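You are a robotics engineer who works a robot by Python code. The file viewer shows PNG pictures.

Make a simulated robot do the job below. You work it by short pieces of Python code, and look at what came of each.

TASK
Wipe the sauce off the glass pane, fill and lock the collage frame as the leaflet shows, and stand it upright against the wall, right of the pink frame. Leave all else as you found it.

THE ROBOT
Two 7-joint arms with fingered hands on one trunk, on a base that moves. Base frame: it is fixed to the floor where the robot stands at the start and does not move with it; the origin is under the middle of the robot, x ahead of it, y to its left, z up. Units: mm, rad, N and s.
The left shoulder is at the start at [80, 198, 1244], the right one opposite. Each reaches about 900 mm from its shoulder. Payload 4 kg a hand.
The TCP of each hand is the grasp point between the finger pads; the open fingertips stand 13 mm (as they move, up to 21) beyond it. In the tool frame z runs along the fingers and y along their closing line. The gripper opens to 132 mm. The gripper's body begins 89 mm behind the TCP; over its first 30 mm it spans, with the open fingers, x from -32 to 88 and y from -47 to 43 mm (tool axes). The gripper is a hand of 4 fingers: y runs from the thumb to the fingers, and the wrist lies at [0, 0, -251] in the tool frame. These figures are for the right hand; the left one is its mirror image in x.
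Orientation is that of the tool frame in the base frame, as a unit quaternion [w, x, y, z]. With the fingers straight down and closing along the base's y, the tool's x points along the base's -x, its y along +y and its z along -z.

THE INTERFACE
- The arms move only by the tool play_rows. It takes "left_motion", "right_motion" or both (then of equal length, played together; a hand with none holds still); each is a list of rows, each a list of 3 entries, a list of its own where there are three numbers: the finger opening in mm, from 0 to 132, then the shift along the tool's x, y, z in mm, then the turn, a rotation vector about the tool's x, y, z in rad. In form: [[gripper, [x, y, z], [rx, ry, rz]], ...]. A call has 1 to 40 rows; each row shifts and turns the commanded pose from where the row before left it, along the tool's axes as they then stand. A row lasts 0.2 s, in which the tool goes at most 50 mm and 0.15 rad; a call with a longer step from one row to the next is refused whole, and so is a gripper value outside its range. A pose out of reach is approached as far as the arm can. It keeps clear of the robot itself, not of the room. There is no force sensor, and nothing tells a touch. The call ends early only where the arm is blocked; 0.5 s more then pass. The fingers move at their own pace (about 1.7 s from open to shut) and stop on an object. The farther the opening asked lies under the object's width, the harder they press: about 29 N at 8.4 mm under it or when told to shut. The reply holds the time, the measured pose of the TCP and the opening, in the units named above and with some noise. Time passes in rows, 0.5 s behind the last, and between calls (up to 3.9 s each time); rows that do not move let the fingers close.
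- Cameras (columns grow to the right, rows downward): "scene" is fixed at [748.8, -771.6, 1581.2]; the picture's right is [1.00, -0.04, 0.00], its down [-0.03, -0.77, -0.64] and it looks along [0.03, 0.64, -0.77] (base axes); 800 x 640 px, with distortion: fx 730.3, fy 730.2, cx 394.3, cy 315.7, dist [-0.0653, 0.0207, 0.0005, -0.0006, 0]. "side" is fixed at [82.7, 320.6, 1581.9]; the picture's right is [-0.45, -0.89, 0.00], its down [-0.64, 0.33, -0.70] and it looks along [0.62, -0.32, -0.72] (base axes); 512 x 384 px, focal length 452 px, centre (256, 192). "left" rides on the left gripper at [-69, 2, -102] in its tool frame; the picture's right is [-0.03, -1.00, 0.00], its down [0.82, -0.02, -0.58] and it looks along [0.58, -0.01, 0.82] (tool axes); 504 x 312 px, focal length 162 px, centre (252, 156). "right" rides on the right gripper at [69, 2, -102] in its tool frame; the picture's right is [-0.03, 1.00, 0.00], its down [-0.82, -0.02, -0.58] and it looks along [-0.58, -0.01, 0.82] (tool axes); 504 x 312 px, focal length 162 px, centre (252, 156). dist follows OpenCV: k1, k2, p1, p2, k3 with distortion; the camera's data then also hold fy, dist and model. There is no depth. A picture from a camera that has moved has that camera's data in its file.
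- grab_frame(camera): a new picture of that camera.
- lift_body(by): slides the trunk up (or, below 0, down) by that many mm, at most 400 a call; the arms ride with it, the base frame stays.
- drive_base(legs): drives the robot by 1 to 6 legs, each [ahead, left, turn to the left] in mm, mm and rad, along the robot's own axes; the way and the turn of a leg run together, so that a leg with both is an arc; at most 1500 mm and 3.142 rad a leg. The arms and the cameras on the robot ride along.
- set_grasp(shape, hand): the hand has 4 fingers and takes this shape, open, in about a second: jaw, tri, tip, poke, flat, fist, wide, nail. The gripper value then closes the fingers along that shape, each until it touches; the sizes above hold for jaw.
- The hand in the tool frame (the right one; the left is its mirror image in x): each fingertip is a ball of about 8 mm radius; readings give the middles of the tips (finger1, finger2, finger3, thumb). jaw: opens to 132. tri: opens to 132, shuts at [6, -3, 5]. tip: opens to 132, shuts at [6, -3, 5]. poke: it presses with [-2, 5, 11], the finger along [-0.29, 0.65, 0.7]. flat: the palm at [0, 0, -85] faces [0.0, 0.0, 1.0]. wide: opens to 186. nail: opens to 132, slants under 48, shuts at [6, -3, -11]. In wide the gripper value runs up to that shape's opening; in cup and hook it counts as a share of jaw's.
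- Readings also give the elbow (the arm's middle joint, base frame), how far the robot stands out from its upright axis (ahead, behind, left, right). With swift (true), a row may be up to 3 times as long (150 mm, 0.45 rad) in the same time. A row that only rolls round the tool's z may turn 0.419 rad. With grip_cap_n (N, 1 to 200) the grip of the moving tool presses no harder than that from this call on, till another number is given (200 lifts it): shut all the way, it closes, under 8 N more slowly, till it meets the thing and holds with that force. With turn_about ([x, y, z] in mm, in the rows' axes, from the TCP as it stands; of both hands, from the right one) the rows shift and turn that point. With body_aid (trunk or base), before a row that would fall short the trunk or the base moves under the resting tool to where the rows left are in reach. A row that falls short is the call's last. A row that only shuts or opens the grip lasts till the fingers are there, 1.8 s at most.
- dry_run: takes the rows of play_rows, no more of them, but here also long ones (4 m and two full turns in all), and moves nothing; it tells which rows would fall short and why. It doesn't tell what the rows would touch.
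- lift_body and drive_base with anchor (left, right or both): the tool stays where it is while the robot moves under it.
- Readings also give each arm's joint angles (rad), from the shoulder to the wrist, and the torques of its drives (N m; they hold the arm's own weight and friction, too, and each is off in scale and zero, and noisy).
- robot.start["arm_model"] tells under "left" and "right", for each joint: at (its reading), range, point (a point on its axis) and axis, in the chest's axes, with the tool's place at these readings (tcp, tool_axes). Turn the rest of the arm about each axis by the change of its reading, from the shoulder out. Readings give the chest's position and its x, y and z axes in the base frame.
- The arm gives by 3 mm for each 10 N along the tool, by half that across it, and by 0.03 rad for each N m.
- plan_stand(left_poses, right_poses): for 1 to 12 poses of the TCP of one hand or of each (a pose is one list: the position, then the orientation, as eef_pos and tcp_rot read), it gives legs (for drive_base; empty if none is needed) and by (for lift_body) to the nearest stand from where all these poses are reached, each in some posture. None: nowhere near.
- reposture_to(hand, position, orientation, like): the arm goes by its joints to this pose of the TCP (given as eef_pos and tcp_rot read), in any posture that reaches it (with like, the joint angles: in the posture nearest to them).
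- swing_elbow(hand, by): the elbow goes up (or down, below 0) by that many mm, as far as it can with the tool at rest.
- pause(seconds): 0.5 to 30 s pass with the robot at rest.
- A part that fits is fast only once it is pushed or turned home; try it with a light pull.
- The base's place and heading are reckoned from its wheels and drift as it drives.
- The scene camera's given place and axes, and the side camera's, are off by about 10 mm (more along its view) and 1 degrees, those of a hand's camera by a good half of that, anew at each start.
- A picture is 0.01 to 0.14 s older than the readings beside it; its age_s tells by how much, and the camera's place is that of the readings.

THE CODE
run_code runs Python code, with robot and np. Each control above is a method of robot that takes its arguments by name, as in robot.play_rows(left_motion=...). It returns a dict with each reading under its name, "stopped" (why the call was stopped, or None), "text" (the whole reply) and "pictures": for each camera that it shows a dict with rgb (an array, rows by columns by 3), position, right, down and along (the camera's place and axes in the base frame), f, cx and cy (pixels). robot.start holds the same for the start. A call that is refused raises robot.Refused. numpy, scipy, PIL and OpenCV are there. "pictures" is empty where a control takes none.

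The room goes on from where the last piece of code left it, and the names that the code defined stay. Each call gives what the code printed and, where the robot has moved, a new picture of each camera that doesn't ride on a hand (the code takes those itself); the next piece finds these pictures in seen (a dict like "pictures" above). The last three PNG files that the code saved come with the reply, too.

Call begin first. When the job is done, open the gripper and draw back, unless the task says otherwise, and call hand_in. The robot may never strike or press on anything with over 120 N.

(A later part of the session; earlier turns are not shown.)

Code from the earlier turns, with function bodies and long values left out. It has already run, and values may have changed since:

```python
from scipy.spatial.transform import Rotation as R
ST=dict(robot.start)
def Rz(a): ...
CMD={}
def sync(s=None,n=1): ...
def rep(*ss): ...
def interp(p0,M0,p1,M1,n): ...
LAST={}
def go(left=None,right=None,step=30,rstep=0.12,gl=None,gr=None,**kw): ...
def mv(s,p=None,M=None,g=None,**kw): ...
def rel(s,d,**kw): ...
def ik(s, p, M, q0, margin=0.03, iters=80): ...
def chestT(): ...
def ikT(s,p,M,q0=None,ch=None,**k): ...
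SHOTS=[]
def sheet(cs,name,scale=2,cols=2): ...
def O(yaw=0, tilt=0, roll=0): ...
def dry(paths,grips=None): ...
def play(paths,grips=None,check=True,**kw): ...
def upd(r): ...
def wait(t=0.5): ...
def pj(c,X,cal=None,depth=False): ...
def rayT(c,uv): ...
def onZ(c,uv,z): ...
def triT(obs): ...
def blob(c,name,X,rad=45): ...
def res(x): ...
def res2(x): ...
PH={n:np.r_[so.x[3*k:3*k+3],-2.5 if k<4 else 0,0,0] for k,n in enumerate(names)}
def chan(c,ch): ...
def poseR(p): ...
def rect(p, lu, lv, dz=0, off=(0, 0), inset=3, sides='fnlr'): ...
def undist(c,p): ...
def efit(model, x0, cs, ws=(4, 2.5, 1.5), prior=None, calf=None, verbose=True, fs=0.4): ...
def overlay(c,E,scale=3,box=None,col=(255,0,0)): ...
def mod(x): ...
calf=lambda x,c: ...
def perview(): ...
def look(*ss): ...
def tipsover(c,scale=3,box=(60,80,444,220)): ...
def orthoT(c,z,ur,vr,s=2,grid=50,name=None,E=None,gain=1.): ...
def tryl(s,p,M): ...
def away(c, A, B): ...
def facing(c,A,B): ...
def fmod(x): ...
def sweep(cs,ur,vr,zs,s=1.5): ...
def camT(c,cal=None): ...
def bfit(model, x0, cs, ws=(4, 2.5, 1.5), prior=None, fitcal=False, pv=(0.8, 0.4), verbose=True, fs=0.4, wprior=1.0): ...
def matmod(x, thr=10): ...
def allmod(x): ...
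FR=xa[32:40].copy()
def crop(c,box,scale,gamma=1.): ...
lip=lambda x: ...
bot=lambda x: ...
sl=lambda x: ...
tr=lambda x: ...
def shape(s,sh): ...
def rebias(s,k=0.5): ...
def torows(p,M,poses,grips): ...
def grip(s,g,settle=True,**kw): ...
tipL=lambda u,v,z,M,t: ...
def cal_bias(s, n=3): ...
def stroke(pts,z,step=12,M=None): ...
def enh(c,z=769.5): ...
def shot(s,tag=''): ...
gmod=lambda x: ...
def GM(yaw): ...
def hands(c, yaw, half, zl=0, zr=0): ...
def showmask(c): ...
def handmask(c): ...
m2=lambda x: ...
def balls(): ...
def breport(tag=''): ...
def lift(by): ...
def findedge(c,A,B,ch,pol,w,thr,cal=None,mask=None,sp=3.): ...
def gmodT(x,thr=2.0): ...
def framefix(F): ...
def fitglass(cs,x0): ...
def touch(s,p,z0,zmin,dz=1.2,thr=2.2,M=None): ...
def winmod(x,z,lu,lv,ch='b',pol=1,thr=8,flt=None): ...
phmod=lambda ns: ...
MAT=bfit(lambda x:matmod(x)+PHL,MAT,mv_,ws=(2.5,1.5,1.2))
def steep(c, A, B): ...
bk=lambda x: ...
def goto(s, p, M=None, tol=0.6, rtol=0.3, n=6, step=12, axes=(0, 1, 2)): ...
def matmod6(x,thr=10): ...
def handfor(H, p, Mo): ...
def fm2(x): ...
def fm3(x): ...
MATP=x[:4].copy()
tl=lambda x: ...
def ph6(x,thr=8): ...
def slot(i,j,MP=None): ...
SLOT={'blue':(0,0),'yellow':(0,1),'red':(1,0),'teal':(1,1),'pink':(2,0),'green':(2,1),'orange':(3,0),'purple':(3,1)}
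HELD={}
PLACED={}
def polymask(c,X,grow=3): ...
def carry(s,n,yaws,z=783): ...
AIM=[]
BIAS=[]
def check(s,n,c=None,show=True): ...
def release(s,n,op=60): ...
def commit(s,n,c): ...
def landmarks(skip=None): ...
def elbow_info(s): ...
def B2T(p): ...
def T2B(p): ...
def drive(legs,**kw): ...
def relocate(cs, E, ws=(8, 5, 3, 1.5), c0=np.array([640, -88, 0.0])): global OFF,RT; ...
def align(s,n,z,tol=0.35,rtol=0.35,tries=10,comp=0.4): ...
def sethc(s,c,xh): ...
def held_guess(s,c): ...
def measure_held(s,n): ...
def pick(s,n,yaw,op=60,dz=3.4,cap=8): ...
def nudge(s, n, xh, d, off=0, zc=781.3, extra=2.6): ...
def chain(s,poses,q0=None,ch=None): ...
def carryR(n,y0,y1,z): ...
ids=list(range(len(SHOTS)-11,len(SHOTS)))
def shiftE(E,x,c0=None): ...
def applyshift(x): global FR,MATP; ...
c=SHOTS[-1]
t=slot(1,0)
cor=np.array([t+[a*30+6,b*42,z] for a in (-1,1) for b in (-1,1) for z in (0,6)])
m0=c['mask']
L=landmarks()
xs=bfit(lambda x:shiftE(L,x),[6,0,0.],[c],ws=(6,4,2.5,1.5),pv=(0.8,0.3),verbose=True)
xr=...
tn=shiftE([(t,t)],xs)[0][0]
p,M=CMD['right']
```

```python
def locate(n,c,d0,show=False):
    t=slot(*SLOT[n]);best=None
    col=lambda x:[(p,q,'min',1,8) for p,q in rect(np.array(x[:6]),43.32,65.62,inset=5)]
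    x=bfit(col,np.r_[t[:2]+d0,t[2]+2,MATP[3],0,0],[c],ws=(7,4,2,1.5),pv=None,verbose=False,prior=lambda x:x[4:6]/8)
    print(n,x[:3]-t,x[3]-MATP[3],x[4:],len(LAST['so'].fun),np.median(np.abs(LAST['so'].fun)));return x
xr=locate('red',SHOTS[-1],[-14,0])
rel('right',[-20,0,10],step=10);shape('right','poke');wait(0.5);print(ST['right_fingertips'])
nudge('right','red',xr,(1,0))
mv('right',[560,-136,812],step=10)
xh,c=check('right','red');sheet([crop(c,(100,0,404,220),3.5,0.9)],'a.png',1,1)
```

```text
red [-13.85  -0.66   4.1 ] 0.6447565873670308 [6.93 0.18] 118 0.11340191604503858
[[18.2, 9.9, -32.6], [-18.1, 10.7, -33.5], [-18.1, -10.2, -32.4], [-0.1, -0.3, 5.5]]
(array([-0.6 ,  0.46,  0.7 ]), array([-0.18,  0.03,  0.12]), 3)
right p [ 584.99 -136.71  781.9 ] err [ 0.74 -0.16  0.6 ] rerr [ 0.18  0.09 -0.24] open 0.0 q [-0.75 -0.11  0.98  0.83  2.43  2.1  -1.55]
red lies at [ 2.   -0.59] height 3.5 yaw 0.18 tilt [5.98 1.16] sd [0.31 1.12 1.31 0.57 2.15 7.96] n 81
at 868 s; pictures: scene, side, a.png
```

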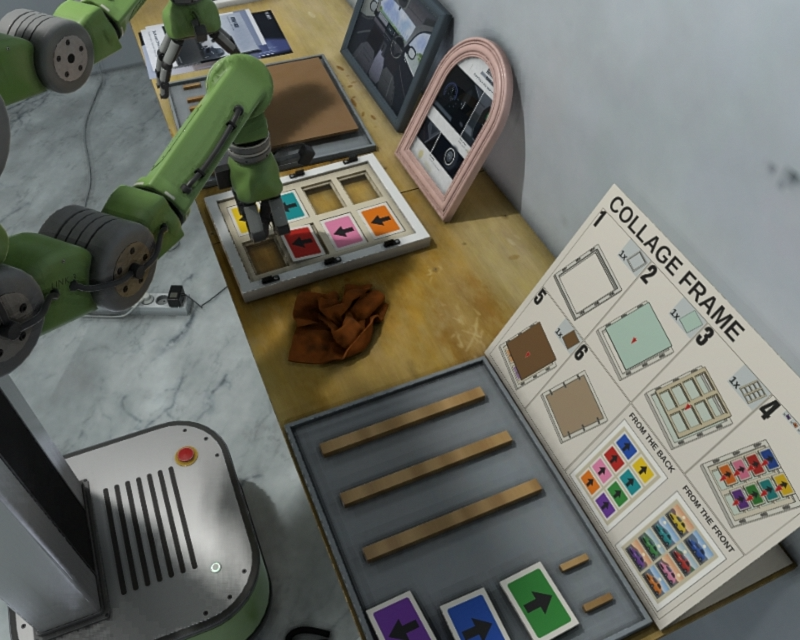

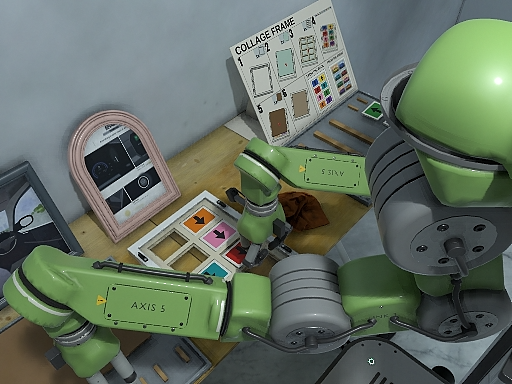

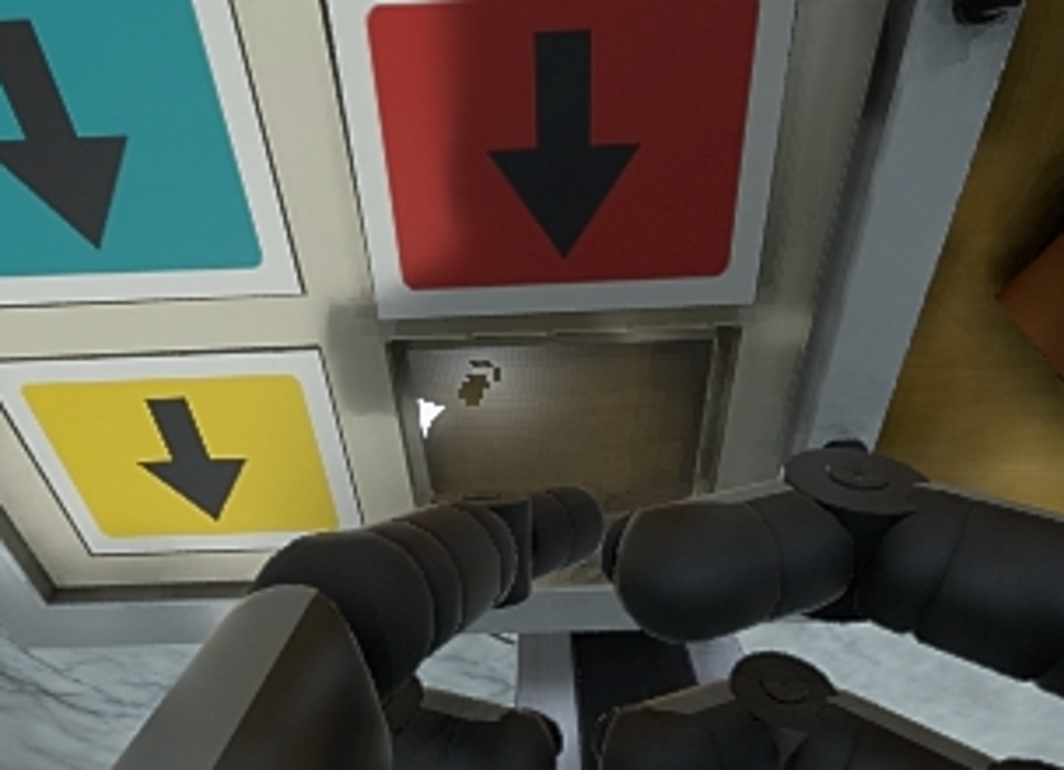

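```python
def refit(cs,x0=(0,0,0.),hide=None,ws=(7,4,2.5,1.5),apply=True):
    ms=[c['mask'] for c in cs]
    for c in cs:
        c['dv']=np.zeros(6)
        if hide:
            t=slot(*SLOT[hide])+[x0[0],x0[1],0];c['mask']=c['mask']|polymask(c,np.array([t+[a*33,b*43,z] for a in (-1,1) for b in (-1,1) for z in (0,5)]),2)
    L=landmarks();xs=bfit(lambda x:shiftE(L,x),list(x0),cs,ws=ws,pv=(0.8,0.3),verbose=False);r=LAST['so'].fun
    print('shift',xs,'n',len(r),'med',np.median(np.abs(r)).round(2))
    for c,m in zip(cs,ms): c['mask']=m
    if apply: applyshift(xs)
    return xs
mv('right',[605,-136,806],step=10);c2=look('right')[0]
refit([c,c2],(6,0,0),hide='red');print(FR)
xr=locate('red',c2,[-3,0]);locate('red',c,[-3,0])
sheet([overlay(c2,landmarks(),3.5,(100,0,404,220)),crop(c2,(170,30,340,150),6.2,0.8)],'a.png',1,2)
```

```text
shift [7.53 0.8  0.84] n 1091 med 0.13
[654.18 -89.47 773.56   1.11 310.71 240.91 275.51 205.7 ]
red [-4.5  -1.09  4.11] -0.14854192862971738 [6.52 4.17] 88 0.08893363705930923
red [-4.74 -0.61  3.45] 0.11354625650769146 [5.51 0.45] 81 0.0455954376270995
at 870 s; pictures: scene, side
```

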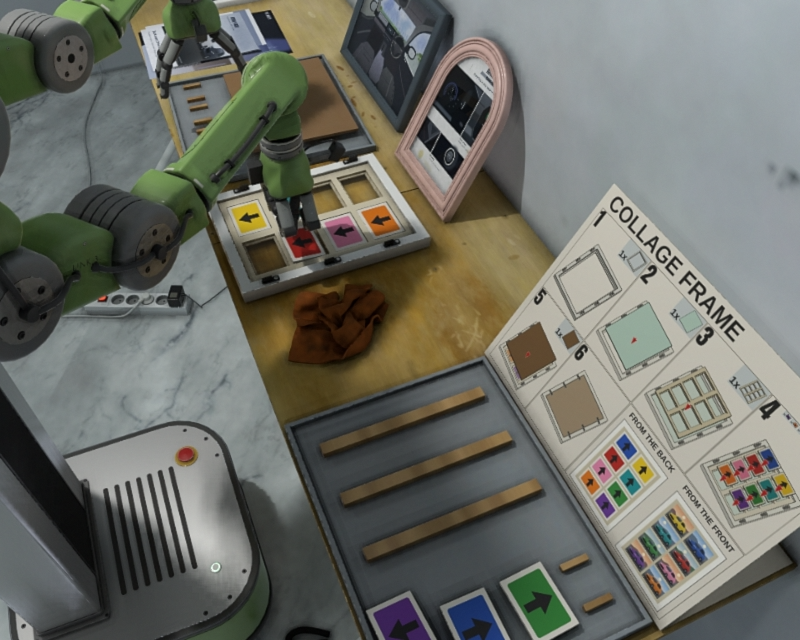

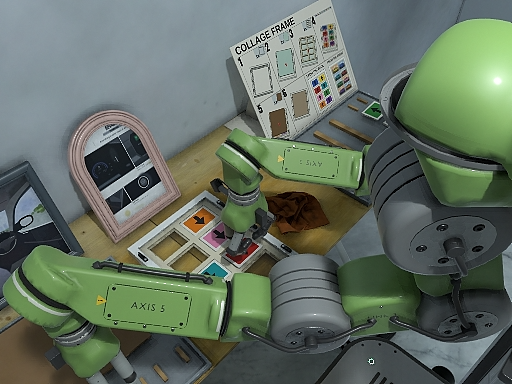

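```python
sheet([crop(c2,(160,10,350,150),7,0.75)],'b.png',1,1);print(MAT)
```

```text
[698.19 232.67 781.81  87.4  274.34 204.3   55.43  79.42  66.01  94.09]
at 870 s; pictures: b.png
```

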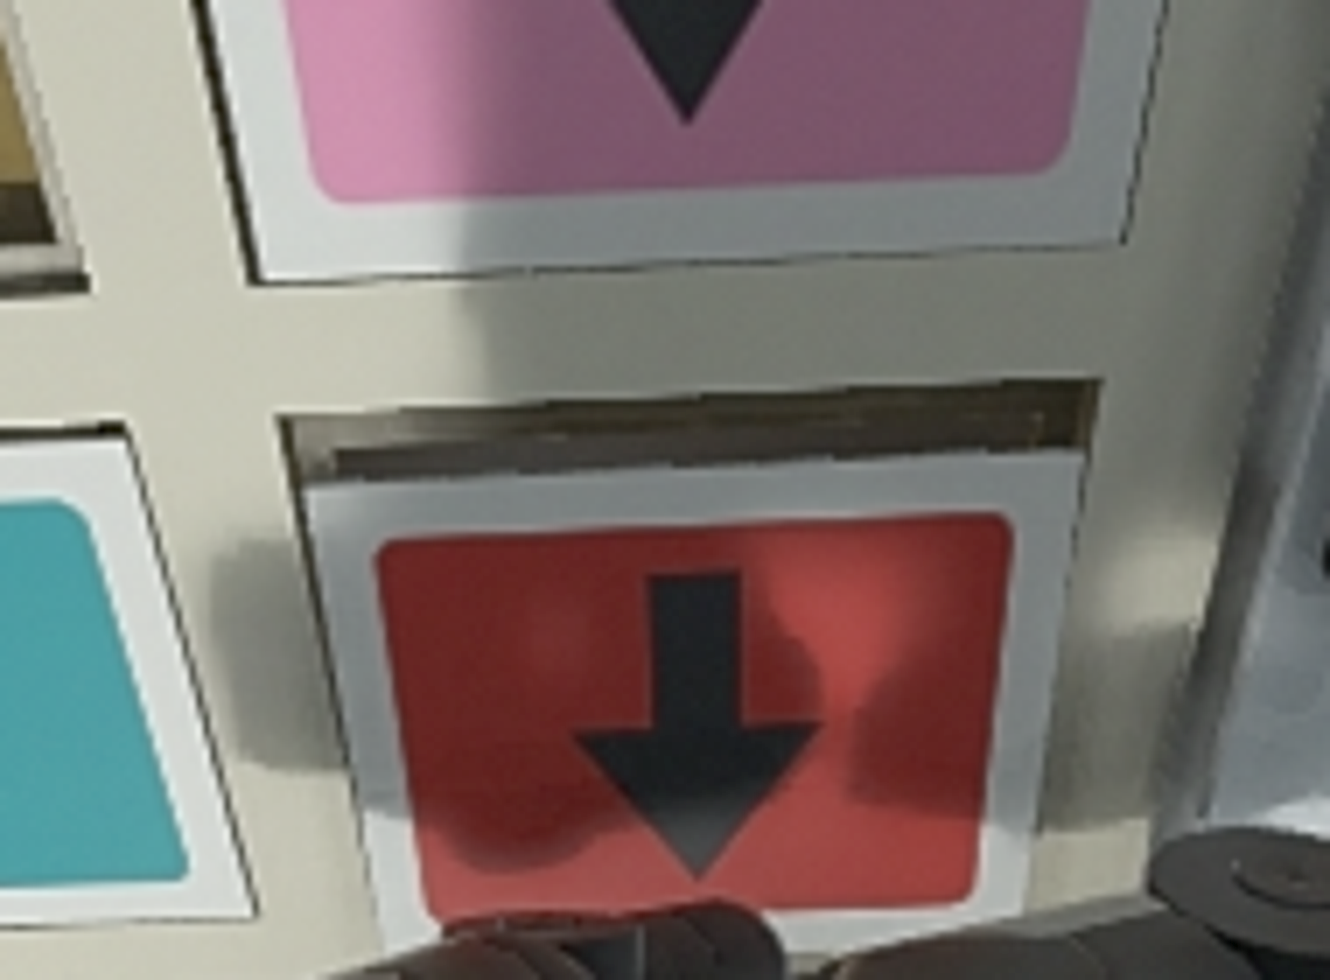

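```python
xr=np.r_[slot(1,0)[:2]+[-4.7,0]]
nudge('right','red',xr,(1,0),zc=783.6,extra=1.6)
mv('right',[595,-136,808],step=10);c2=look('right')[0]
refit([c2],(0,0,0),hide='red');xr=locate('red',c2,[-1,0])
sheet([crop(c2,(130,0,380,170),5,0.75)],'a.png',1,1)
```

```text
(array([-0.45, -0.66,  0.1 ]), array([ 0.18,  0.09, -0.24]), 2)
right p [ 591.6  -135.84  783.7 ] err [0.14 0.83 0.1 ] rerr [-0.05  0.13  0.23] open 0.0 q [-0.74 -0.08  0.96  0.82  2.42  2.11 -1.57]
shift [ 0.72 -1.22 -0.  ] n 572 med 0.13
red [ 0.08 -0.33  3.17] 0.11358526574772676 [ 4.95 -0.25] 118 0.06480150252454742
at 879 s; pictures: scene, side, a.png
```

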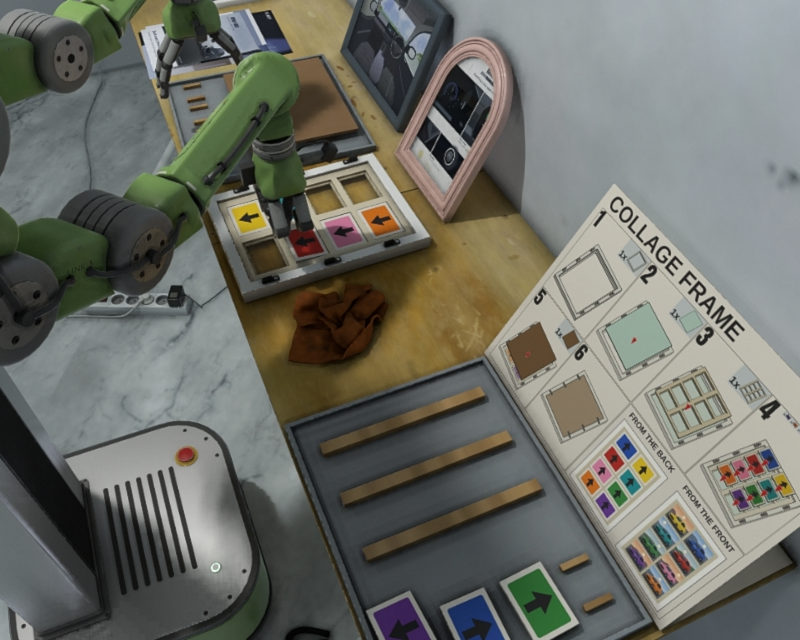

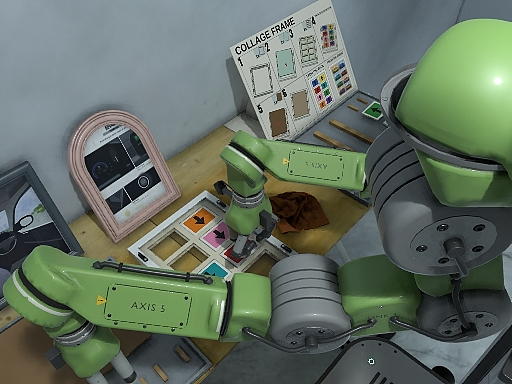

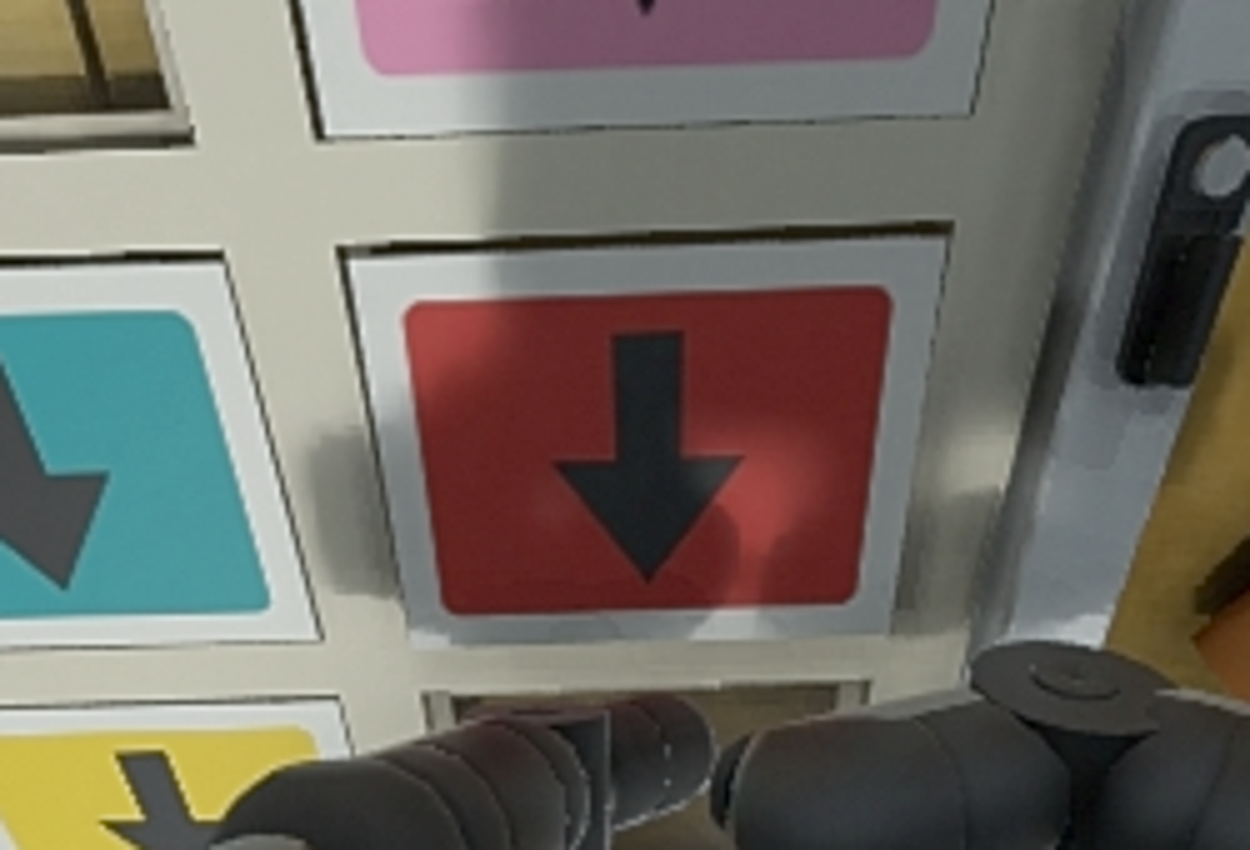

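```python
nudge('right','red',xr,(1,0),zc=783.4,extra=2.8)
mv('right',[595,-136,808],step=10);c2=look('right')[0]
refit([c2],(0,0,0),hide='red');xr=locate('red',c2,[0,0])
sheet([crop(c2,(130,0,380,170),5,0.75)],'a.png',1,1)
```

```text
(array([ 0.17,  0.05, -0.  ]), array([0.06, 0.11, 0.23]), 0)
right p [ 594.21 -138.3   783.5 ] err [ 0.83 -0.44  0.1 ] rerr [-0.05  0.13  0.35] open 0.0 q [-0.74 -0.08  0.96  0.82  2.42  2.11 -1.57]
shift [ 0.26 -0.47 -0.02] n 567 med 0.13
red [ 0.28 -0.25  0.67] 0.5387531794712714 [ 0.05 -0.34] 118 0.07056853421036635
at 885 s; pictures: scene, side, a.png
```

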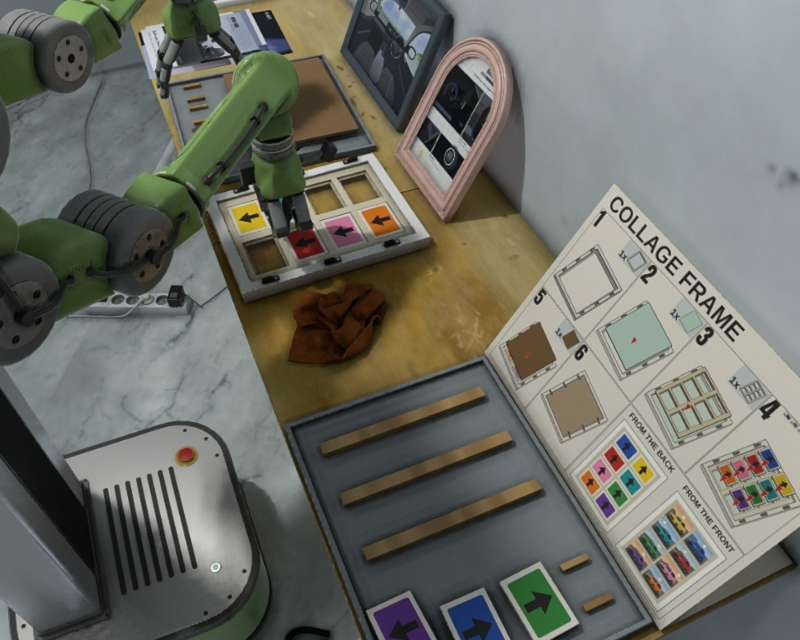

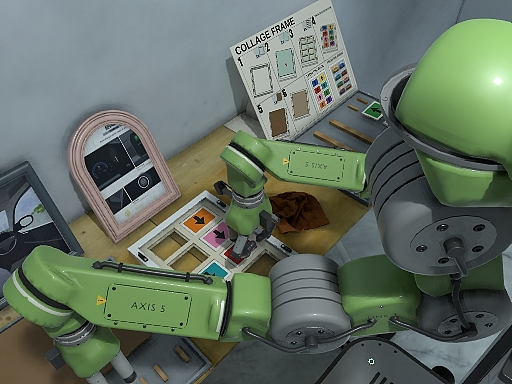

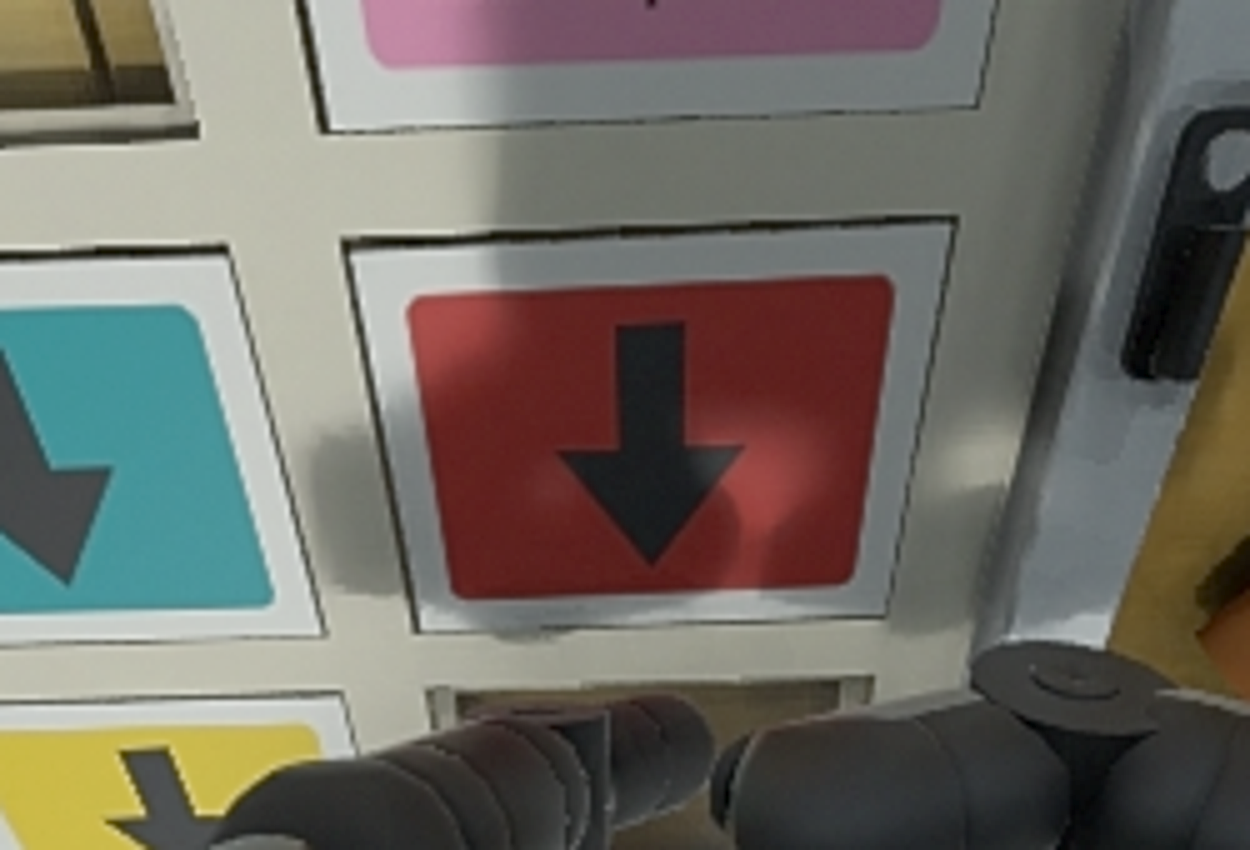

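```python
commit('right','red',c2)
CT={}
for s in ('left','right'):
    cc=[c for c in SHOTS[100:] if c['side']==s and '_R' in c and 'tool' in c]
    Rs=R.from_matrix([c['_R']@c['tool'][1] for c in cc]).mean().as_matrix();ps=np.median([c['tool'][1].T@(c['_C']-c['tool'][0]) for c in cc],0);CT[s]=(ps,Rs);print(s,len(cc),ps)
def toolof(c):
    camT(c);ps,Rs=CT[c['side']];Mh=c['_R'].T@Rs;return c['_C']-Mh@ps,Mh
def intool(c,X):
    dv=c.pop('dv',None);C0,R0=camT(c)
    if dv is not None: c['dv']=dv
    C,Rc=camT(c);X0=C0+R0.T@(Rc@(np.array(X)-C));p,Mh=toolof(c);return Mh.T@(X0-p)
for i,x0 in ((166,[548,295.5,770,-2.8]),(169,[547.8,294.3,770,-3.3]),(185,[747.8,-780,769,0.4])):
    c=SHOTS[i];x=bfit(lambda x:ph6(np.r_[x,0,0]),x0,[c],ws=(5,3,1.5),pv=None,verbose=False);print(i,intool(c,x[:3]))
mv('right',[640,-150,850],O(150),step=20);shape('right','jaw')
drive([[0,65,0]])
mv('right',[640,-110,840],O(180),step=20);ca=look('right')[0];mv('right',[690,-140,835],O(90),step=20);cb=look('right')[0]
relocate([ca,cb],landmarks());rep()
```

```text
placed red [ 0.15 -0.33] 0.51
left 68 [ -68.99    1.69 -102.16]
right 32 [  68.84    1.85 -101.45]
166 [-2.28  0.01  3.18]
169 [-1.26 -0.04  2.93]
185 [-1.05 -0.13  2.62]
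base [ 179.83 -181.14    0.  ] heading 0.19
drift [-0.66  1.6   0.15] n 1841 med 0.39
left p [561.34 291.22 873.4 ] err [-1.25 -1.35  1.3 ] rerr [ 0.16 -0.03 -0.16] open 131.4 q [ 0.75 -0.4   1.51  0.72  0.86 -2.33  0.1 ]
right p [ 689.92 -141.48  835.4 ] err [-0.6   0.25  0.4 ] rerr [-0.16  0.03  0.1 ] open 131.8 q [-0.51  0.15  0.78  0.91  2.28  2.33 -0.36]
at 895 s; pictures: scene, side
```

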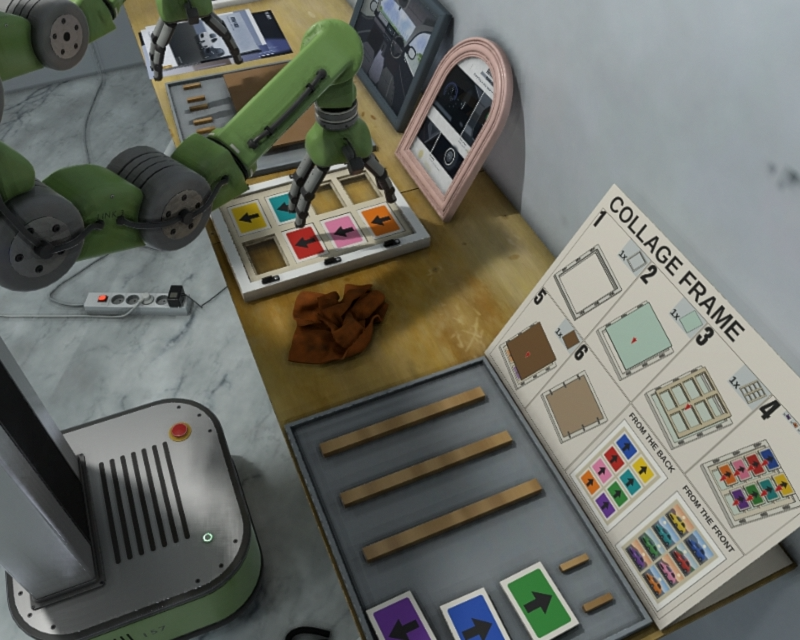

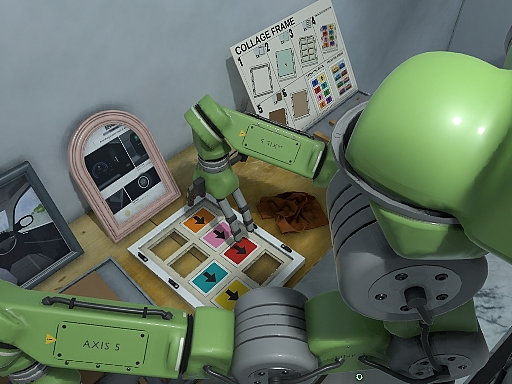

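```python
def fitph(c,x0):
    return bfit(lambda x:ph6(np.r_[x,0,0]),x0,[c],ws=(5,3,1.5),pv=None,verbose=False)
def approach(s,n,yaw,op,offy=0.):
    P_=PH[n];M=O(yaw+P_[3])
    mv(s,[P_[0],P_[1],815],M,g=op,step=25)
    goto(s,[P_[0],P_[1],788],M,tol=0.9,rtol=0.4);c=look(s)[0]
    x=fitph(c,P_);it=intool(c,x[:3]);p,Mh=toolof(c);dy=(x[3]+yaw-np.degrees(np.arctan2(-Mh[1,0],-Mh[0,0]))+180)%360-180
    print('seen',x,'in tool',it,'dyaw',dy)
    pm,Mm=CMD[s];M=Rz(dy)@Mm;mv(s,pm+Mm@(it-[0,offy,3.0]),M,step=3.5);rep(s)
    c1=look(s)[0];x=fitph(c1,x);it=intool(c1,x[:3]);print('now in tool',it);sethc(s,c1,np.r_[x,0,0])
    sheet([crop(c,(130,40,374,220),3.5,0.8),crop(c1,(130,40,374,220),3.5,0.8)],'a.png',1,2);return it
mv('right',[690,-420,835],O(0),step=25);mv('right',[680,-700,830],O(-80),g=70,step=25)
it=approach('right','green',-90,58.5)
```

```text
seen [ 682.75 -784.09  769.09    3.33] in tool [-2.74 -0.6  18.92] dyaw -0.36400394077409715
right p [ 685.11 -783.29  772.  ] err [ 1.69  0.24 -0.08] rerr [-0.14  0.18  0.61] open 58.6 q [ 0.76  0.92 -0.05  0.59  2.6   1.76  1.77]
now in tool [-0.65 -1.13  3.45]
at 909 s; pictures: scene, side, a.png
```

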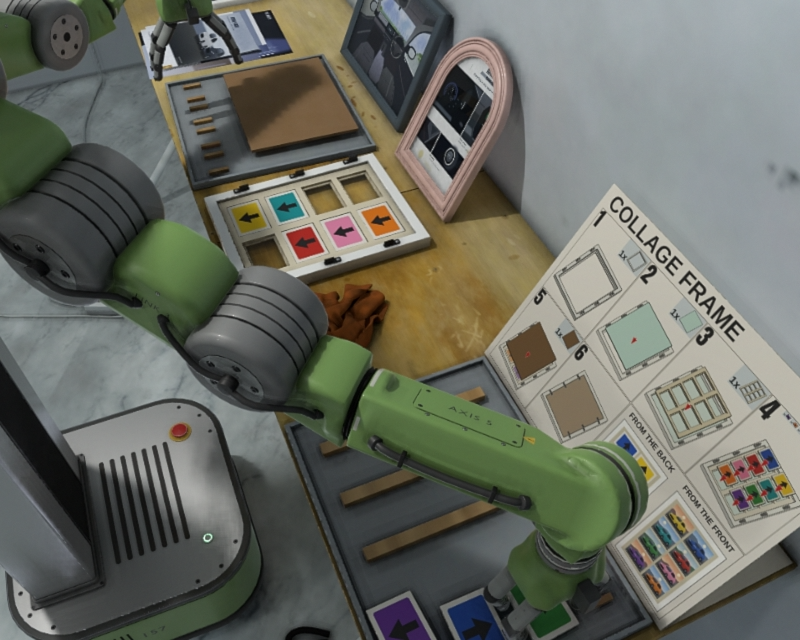

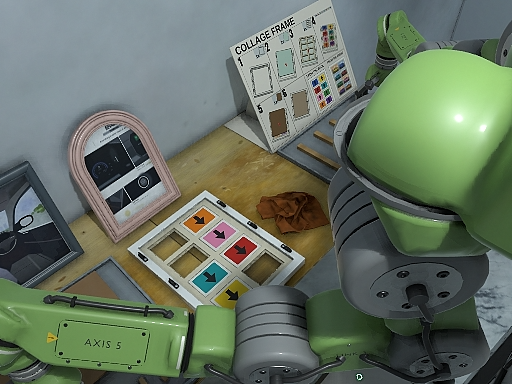

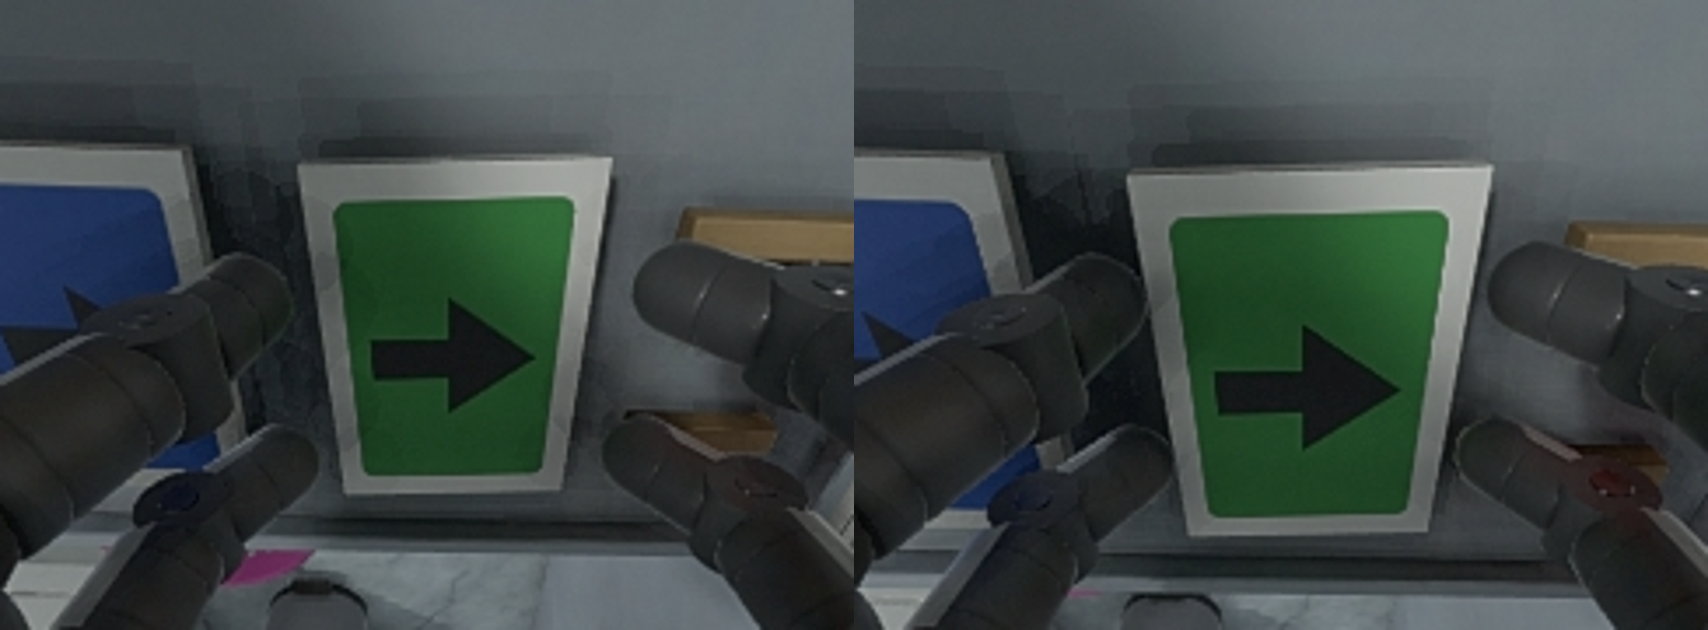

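```python
def heldfit(s,c=None,ws=(5,3,1.5)):
    c=c or look(s)[0]
    xh=bfit(ph6,held_guess(s,c),[c],ws=ws,pv=None,verbose=False,prior=lambda x:x[4:6]/4);p,Mh=toolof(c)
    HELD[s]=(intool(c,xh[:3]),Mh.T@poseR(xh));sethc(s,c,xh)
    print('in hand',HELD[s][0],'tilt',xh[4:],'open',ST[s+'_opening'],'n',len(LAST['so'].fun),'med',np.median(np.abs(LAST['so'].fun)).round(2));return xh,c
def take(s,g=45,cap=5):
    print('grip',grip(s,g,grip_cap_n=cap));wait(0.6);x1,c1=heldfit(s)
    p0,M=CMD[s];play({s:[(p0+[0,0,z],M) for z in (1.5,3.5,6,10,15,21,28,35,39)]})
    xh,c2=heldfit(s)
    sheet([crop(c1,(130,40,374,220),3.5,0.8),overlay(c2,ph6(xh),3.5,(130,40,374,220))],'a.png',1,2)
take('right')
```

```text
grip 50.0
in hand [-0.92  0.62  3.74] tilt [0.14 0.18] open 50.0 n 182 med 0.12
in hand [-0.95  0.56  3.8 ] tilt [-0.28  0.26] open 50.0 n 143 med 0.12
at 915 s; pictures: scene, side, a.png
```

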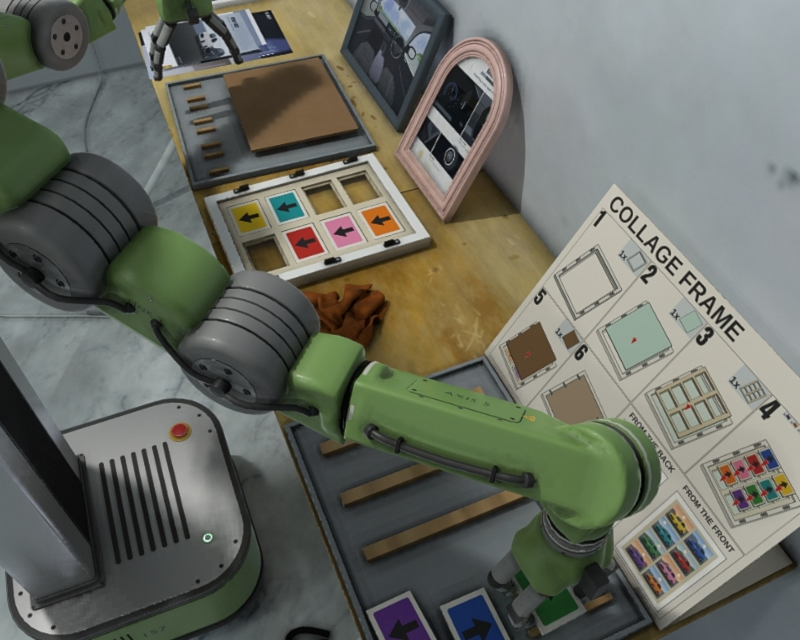

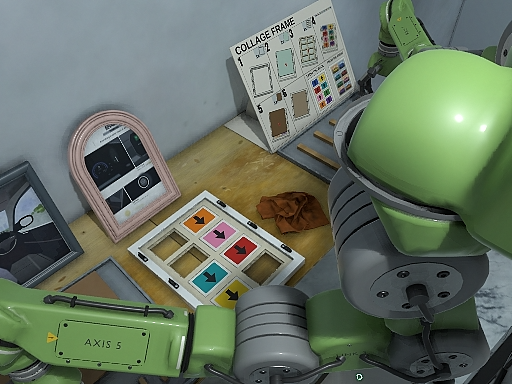

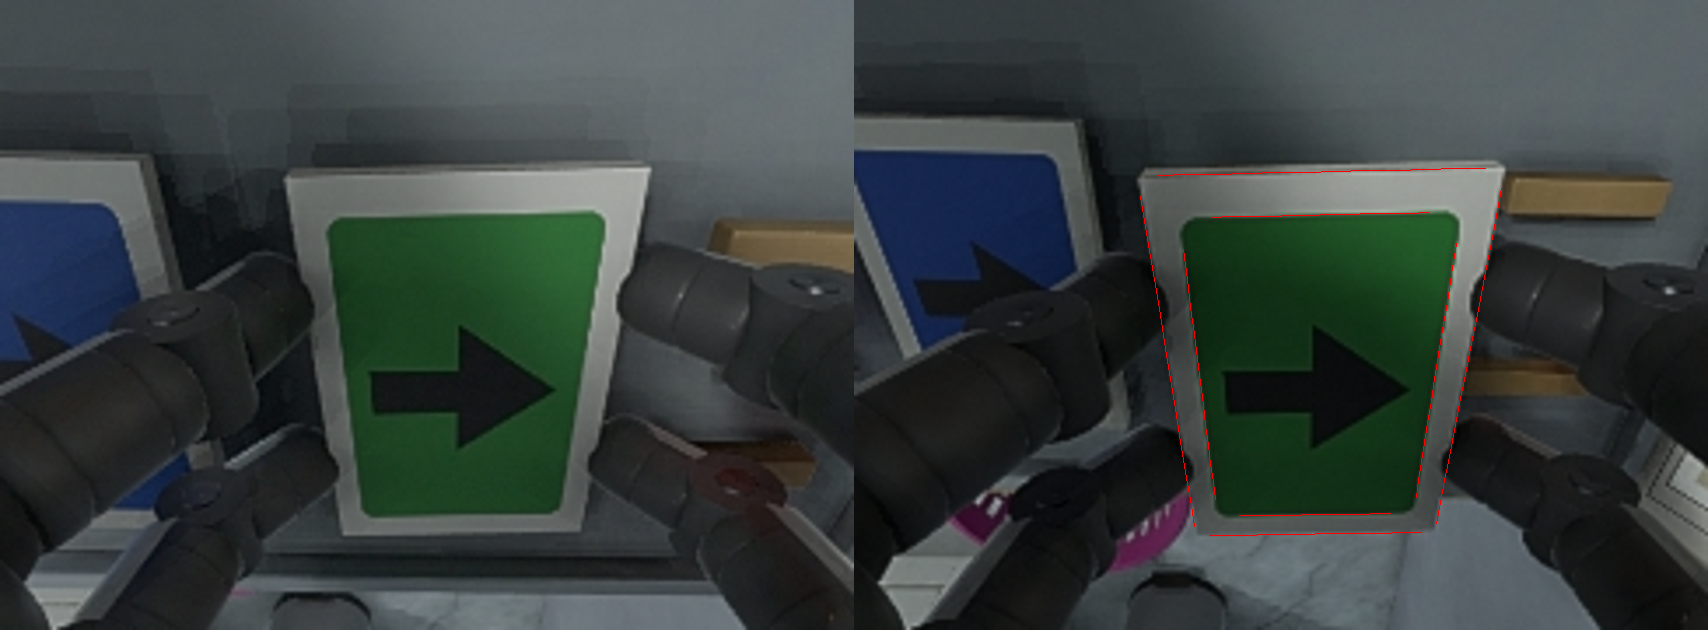

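```python
def carryR(n,y0,y1):
    s='right';t=slot(*SLOT[n]);H=HELD[s];M1=O(y1+MATP[3]);pt=t-M1@H[0]
    mv(s,[min(CMD[s][0][0],700),CMD[s][0][1]+20,828],step=15)
    mv(s,[690,-520,832],O(y0+(y1-y0)*0.35),step=25)
    mv(s,[690,-260,832],O(y0+(y1-y0)*0.75),step=25)
    mv(s,np.r_[pt[:2],822],M1,step=25)
    rebias(s,0.5);mv(s,np.r_[pt[:2],798],step=10);rebias(s,0.4)
    AIM.clear();BIAS.clear();return heldfit(s)
xh,c=carryR('green',-90,90)
ok=np.abs(xh[4:]).max()<2.5 and ST['right_opening']>48
if ok:
    e,xh,c=measure_held('right','green');mv('right',np.r_[CMD['right'][0][:2]-e[:2]*0.7,783],step=4)
    e,xh,c=align('right','green',783,comp=0.0,tries=7);rep('right')
sheet([overlay(c,ph6(xh)+landmarks(),3.5,(100,20,404,240))],'a.png',1,1)
```

```text
in hand [-1.04  0.72  3.75] tilt [-0.65  0.32] open 49.9 n 161 med 0.13
 offset [-1.43  0.41  0.29] height 26.9 tilt [-0.05  0.16] edges 7 0.14 | n 483 0.14
 offset [-0.29  0.14  0.2 ] height 11.7 tilt [-0.05  0.03] edges 7 0.12 | n 490 0.13
final [-0.29  0.14  0.2 ]
right p [688.58 -41.86 781.  ] err [-0.5   1.23 -2.  ] rerr [ 0.02 -0.09 -0.02] open 50.3 q [-0.67  0.51  0.35  0.79  2.47  2.02 -0.03]
at 929 s; pictures: scene, side, a.png
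```

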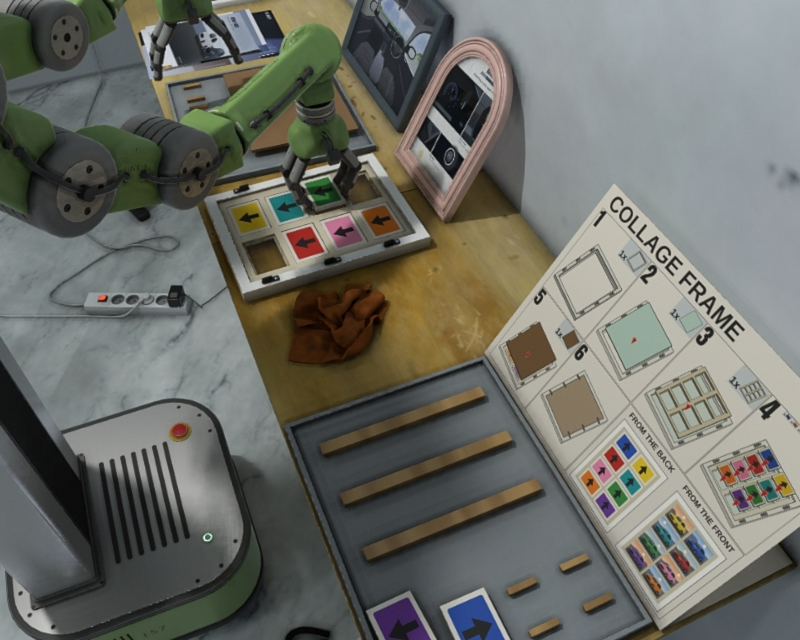

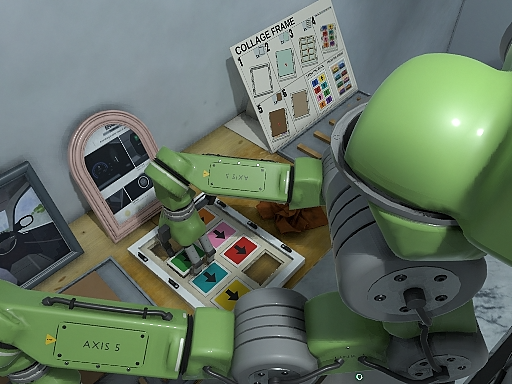

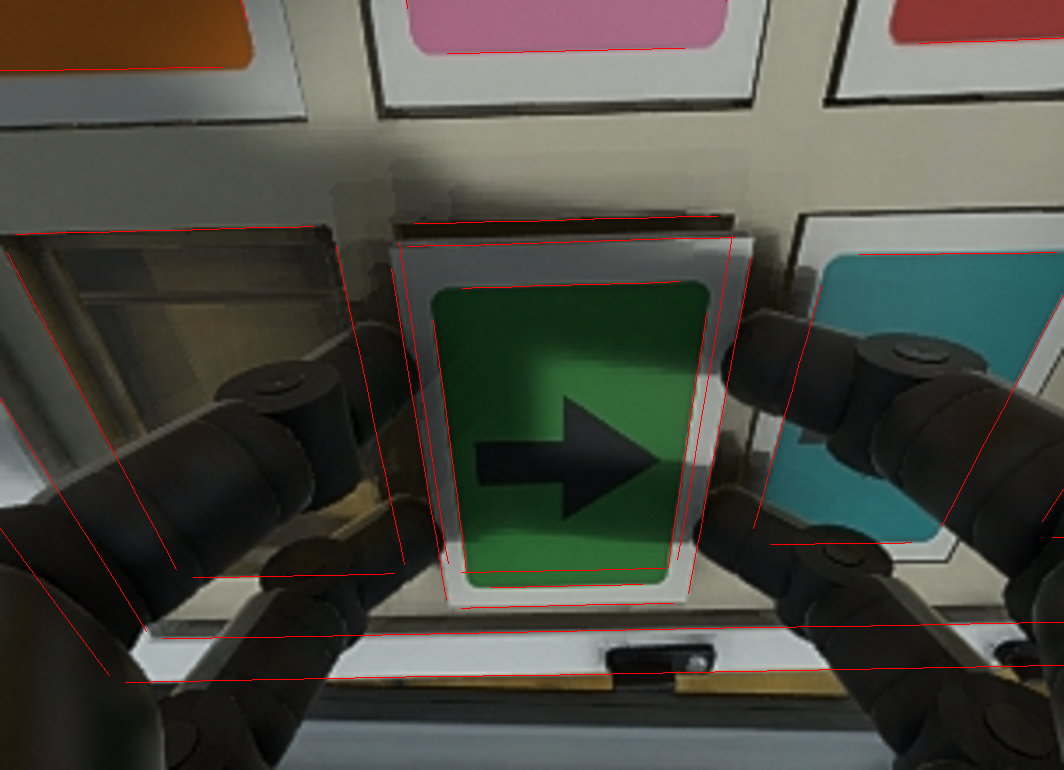

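```python
xh=release('right','green',op=58)
```

```text
green lies at [0.41 0.36] height 0.3 yaw -0.71 tilt [-0.63 -0.08] sd [0.15 0.23 0.54 0.33 1.79 0.68] n 118
at 935 s; pictures: scene, side, a.png
```

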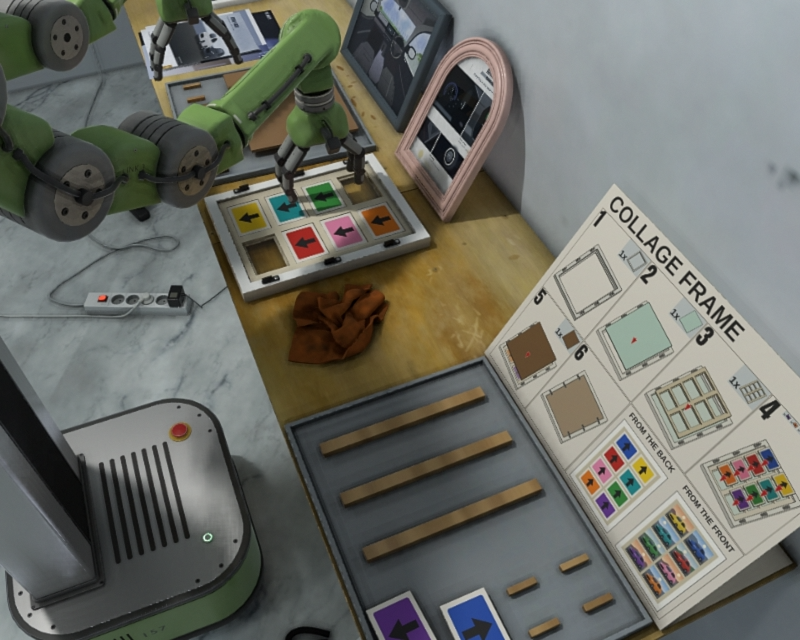

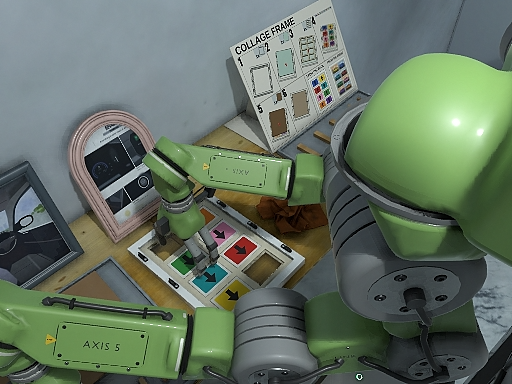

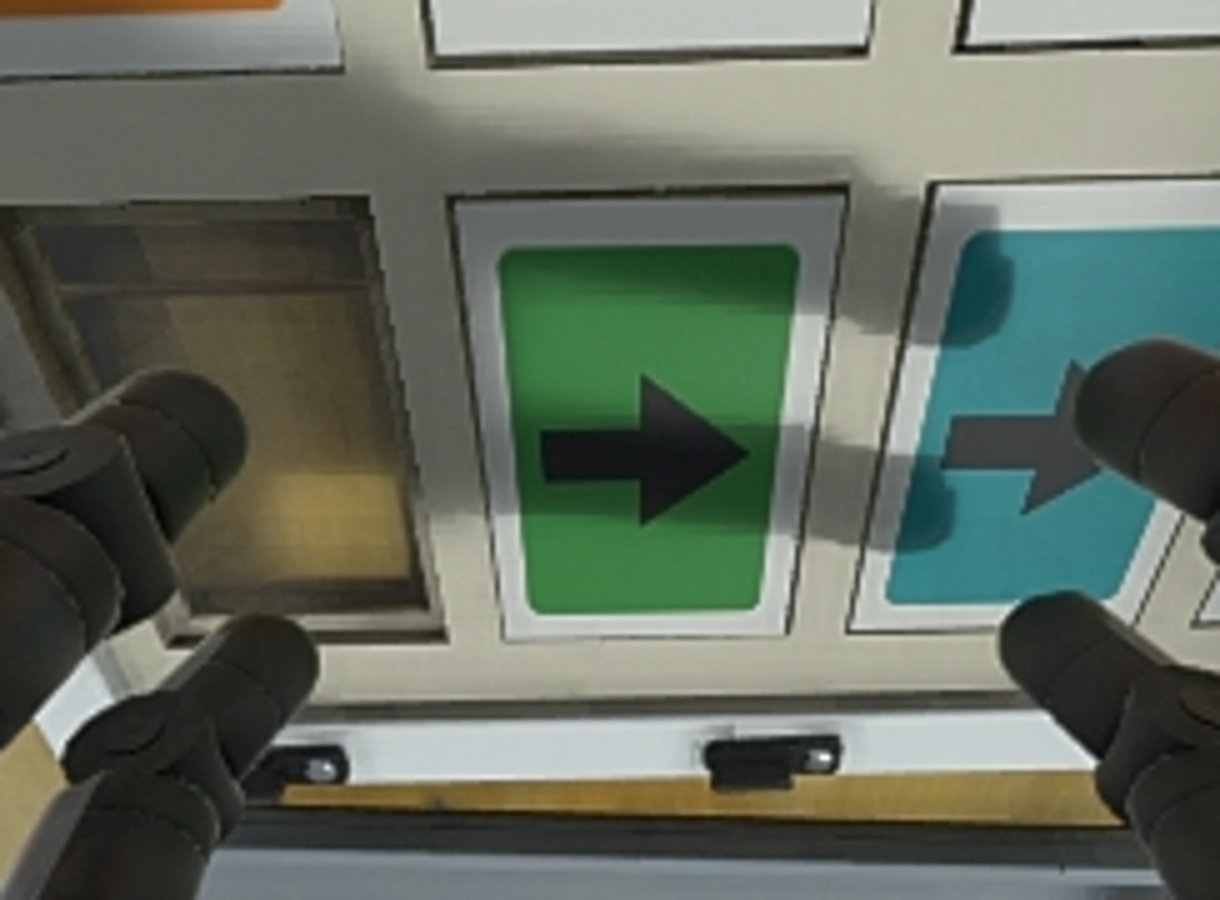

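```python
commit('right','green',SHOTS[-1])
mv('right',[690,-150,835],O(70),step=25);mv('right',[690,-420,835],O(0),step=25);mv('right',[640,-680,830],O(-70),g=100,step=25)
cs=[tryl('right',[560,-780,815],O(-90)),tryl('right',[560,-760,815],O(0)),tryl('right',[530,-760,812],O(90))]
xp=bfit(ph6,[537,-757,767,0,0,0.],cs,ws=(9,6,4,2.5,1.5),verbose=True,prior=lambda x:x[4:6]/30);print('purple',xp);perview()
xb=bfit(lambda x:ph6(np.r_[x,0,0]),PH['blue'],cs,ws=(6,4,2.5,1.5),pv=None,verbose=False);print('blue',xb)
sheet([overlay(c,ph6(xp),2.6,(100,0,404,230)) for c in cs],'a.png',1,2)
```

```text
placed green [0.42 0.5 ] -0.66
w 9 n 716 med 0.07
w 6 n 643 med 0.08
w 4 n 643 med 0.08
w 2.5 n 643 med 0.08
w 1.5 n 643 med 0.08
purple [ 533.15 -752.52  768.58    2.61    0.84  -11.38]
{213: (278, 0.08), 214: (230, 0.08), 215: (135, 0.08)}
blue [ 607.35 -783.44  768.91    0.28]
at 952 s; pictures: scene, side, a.png
```

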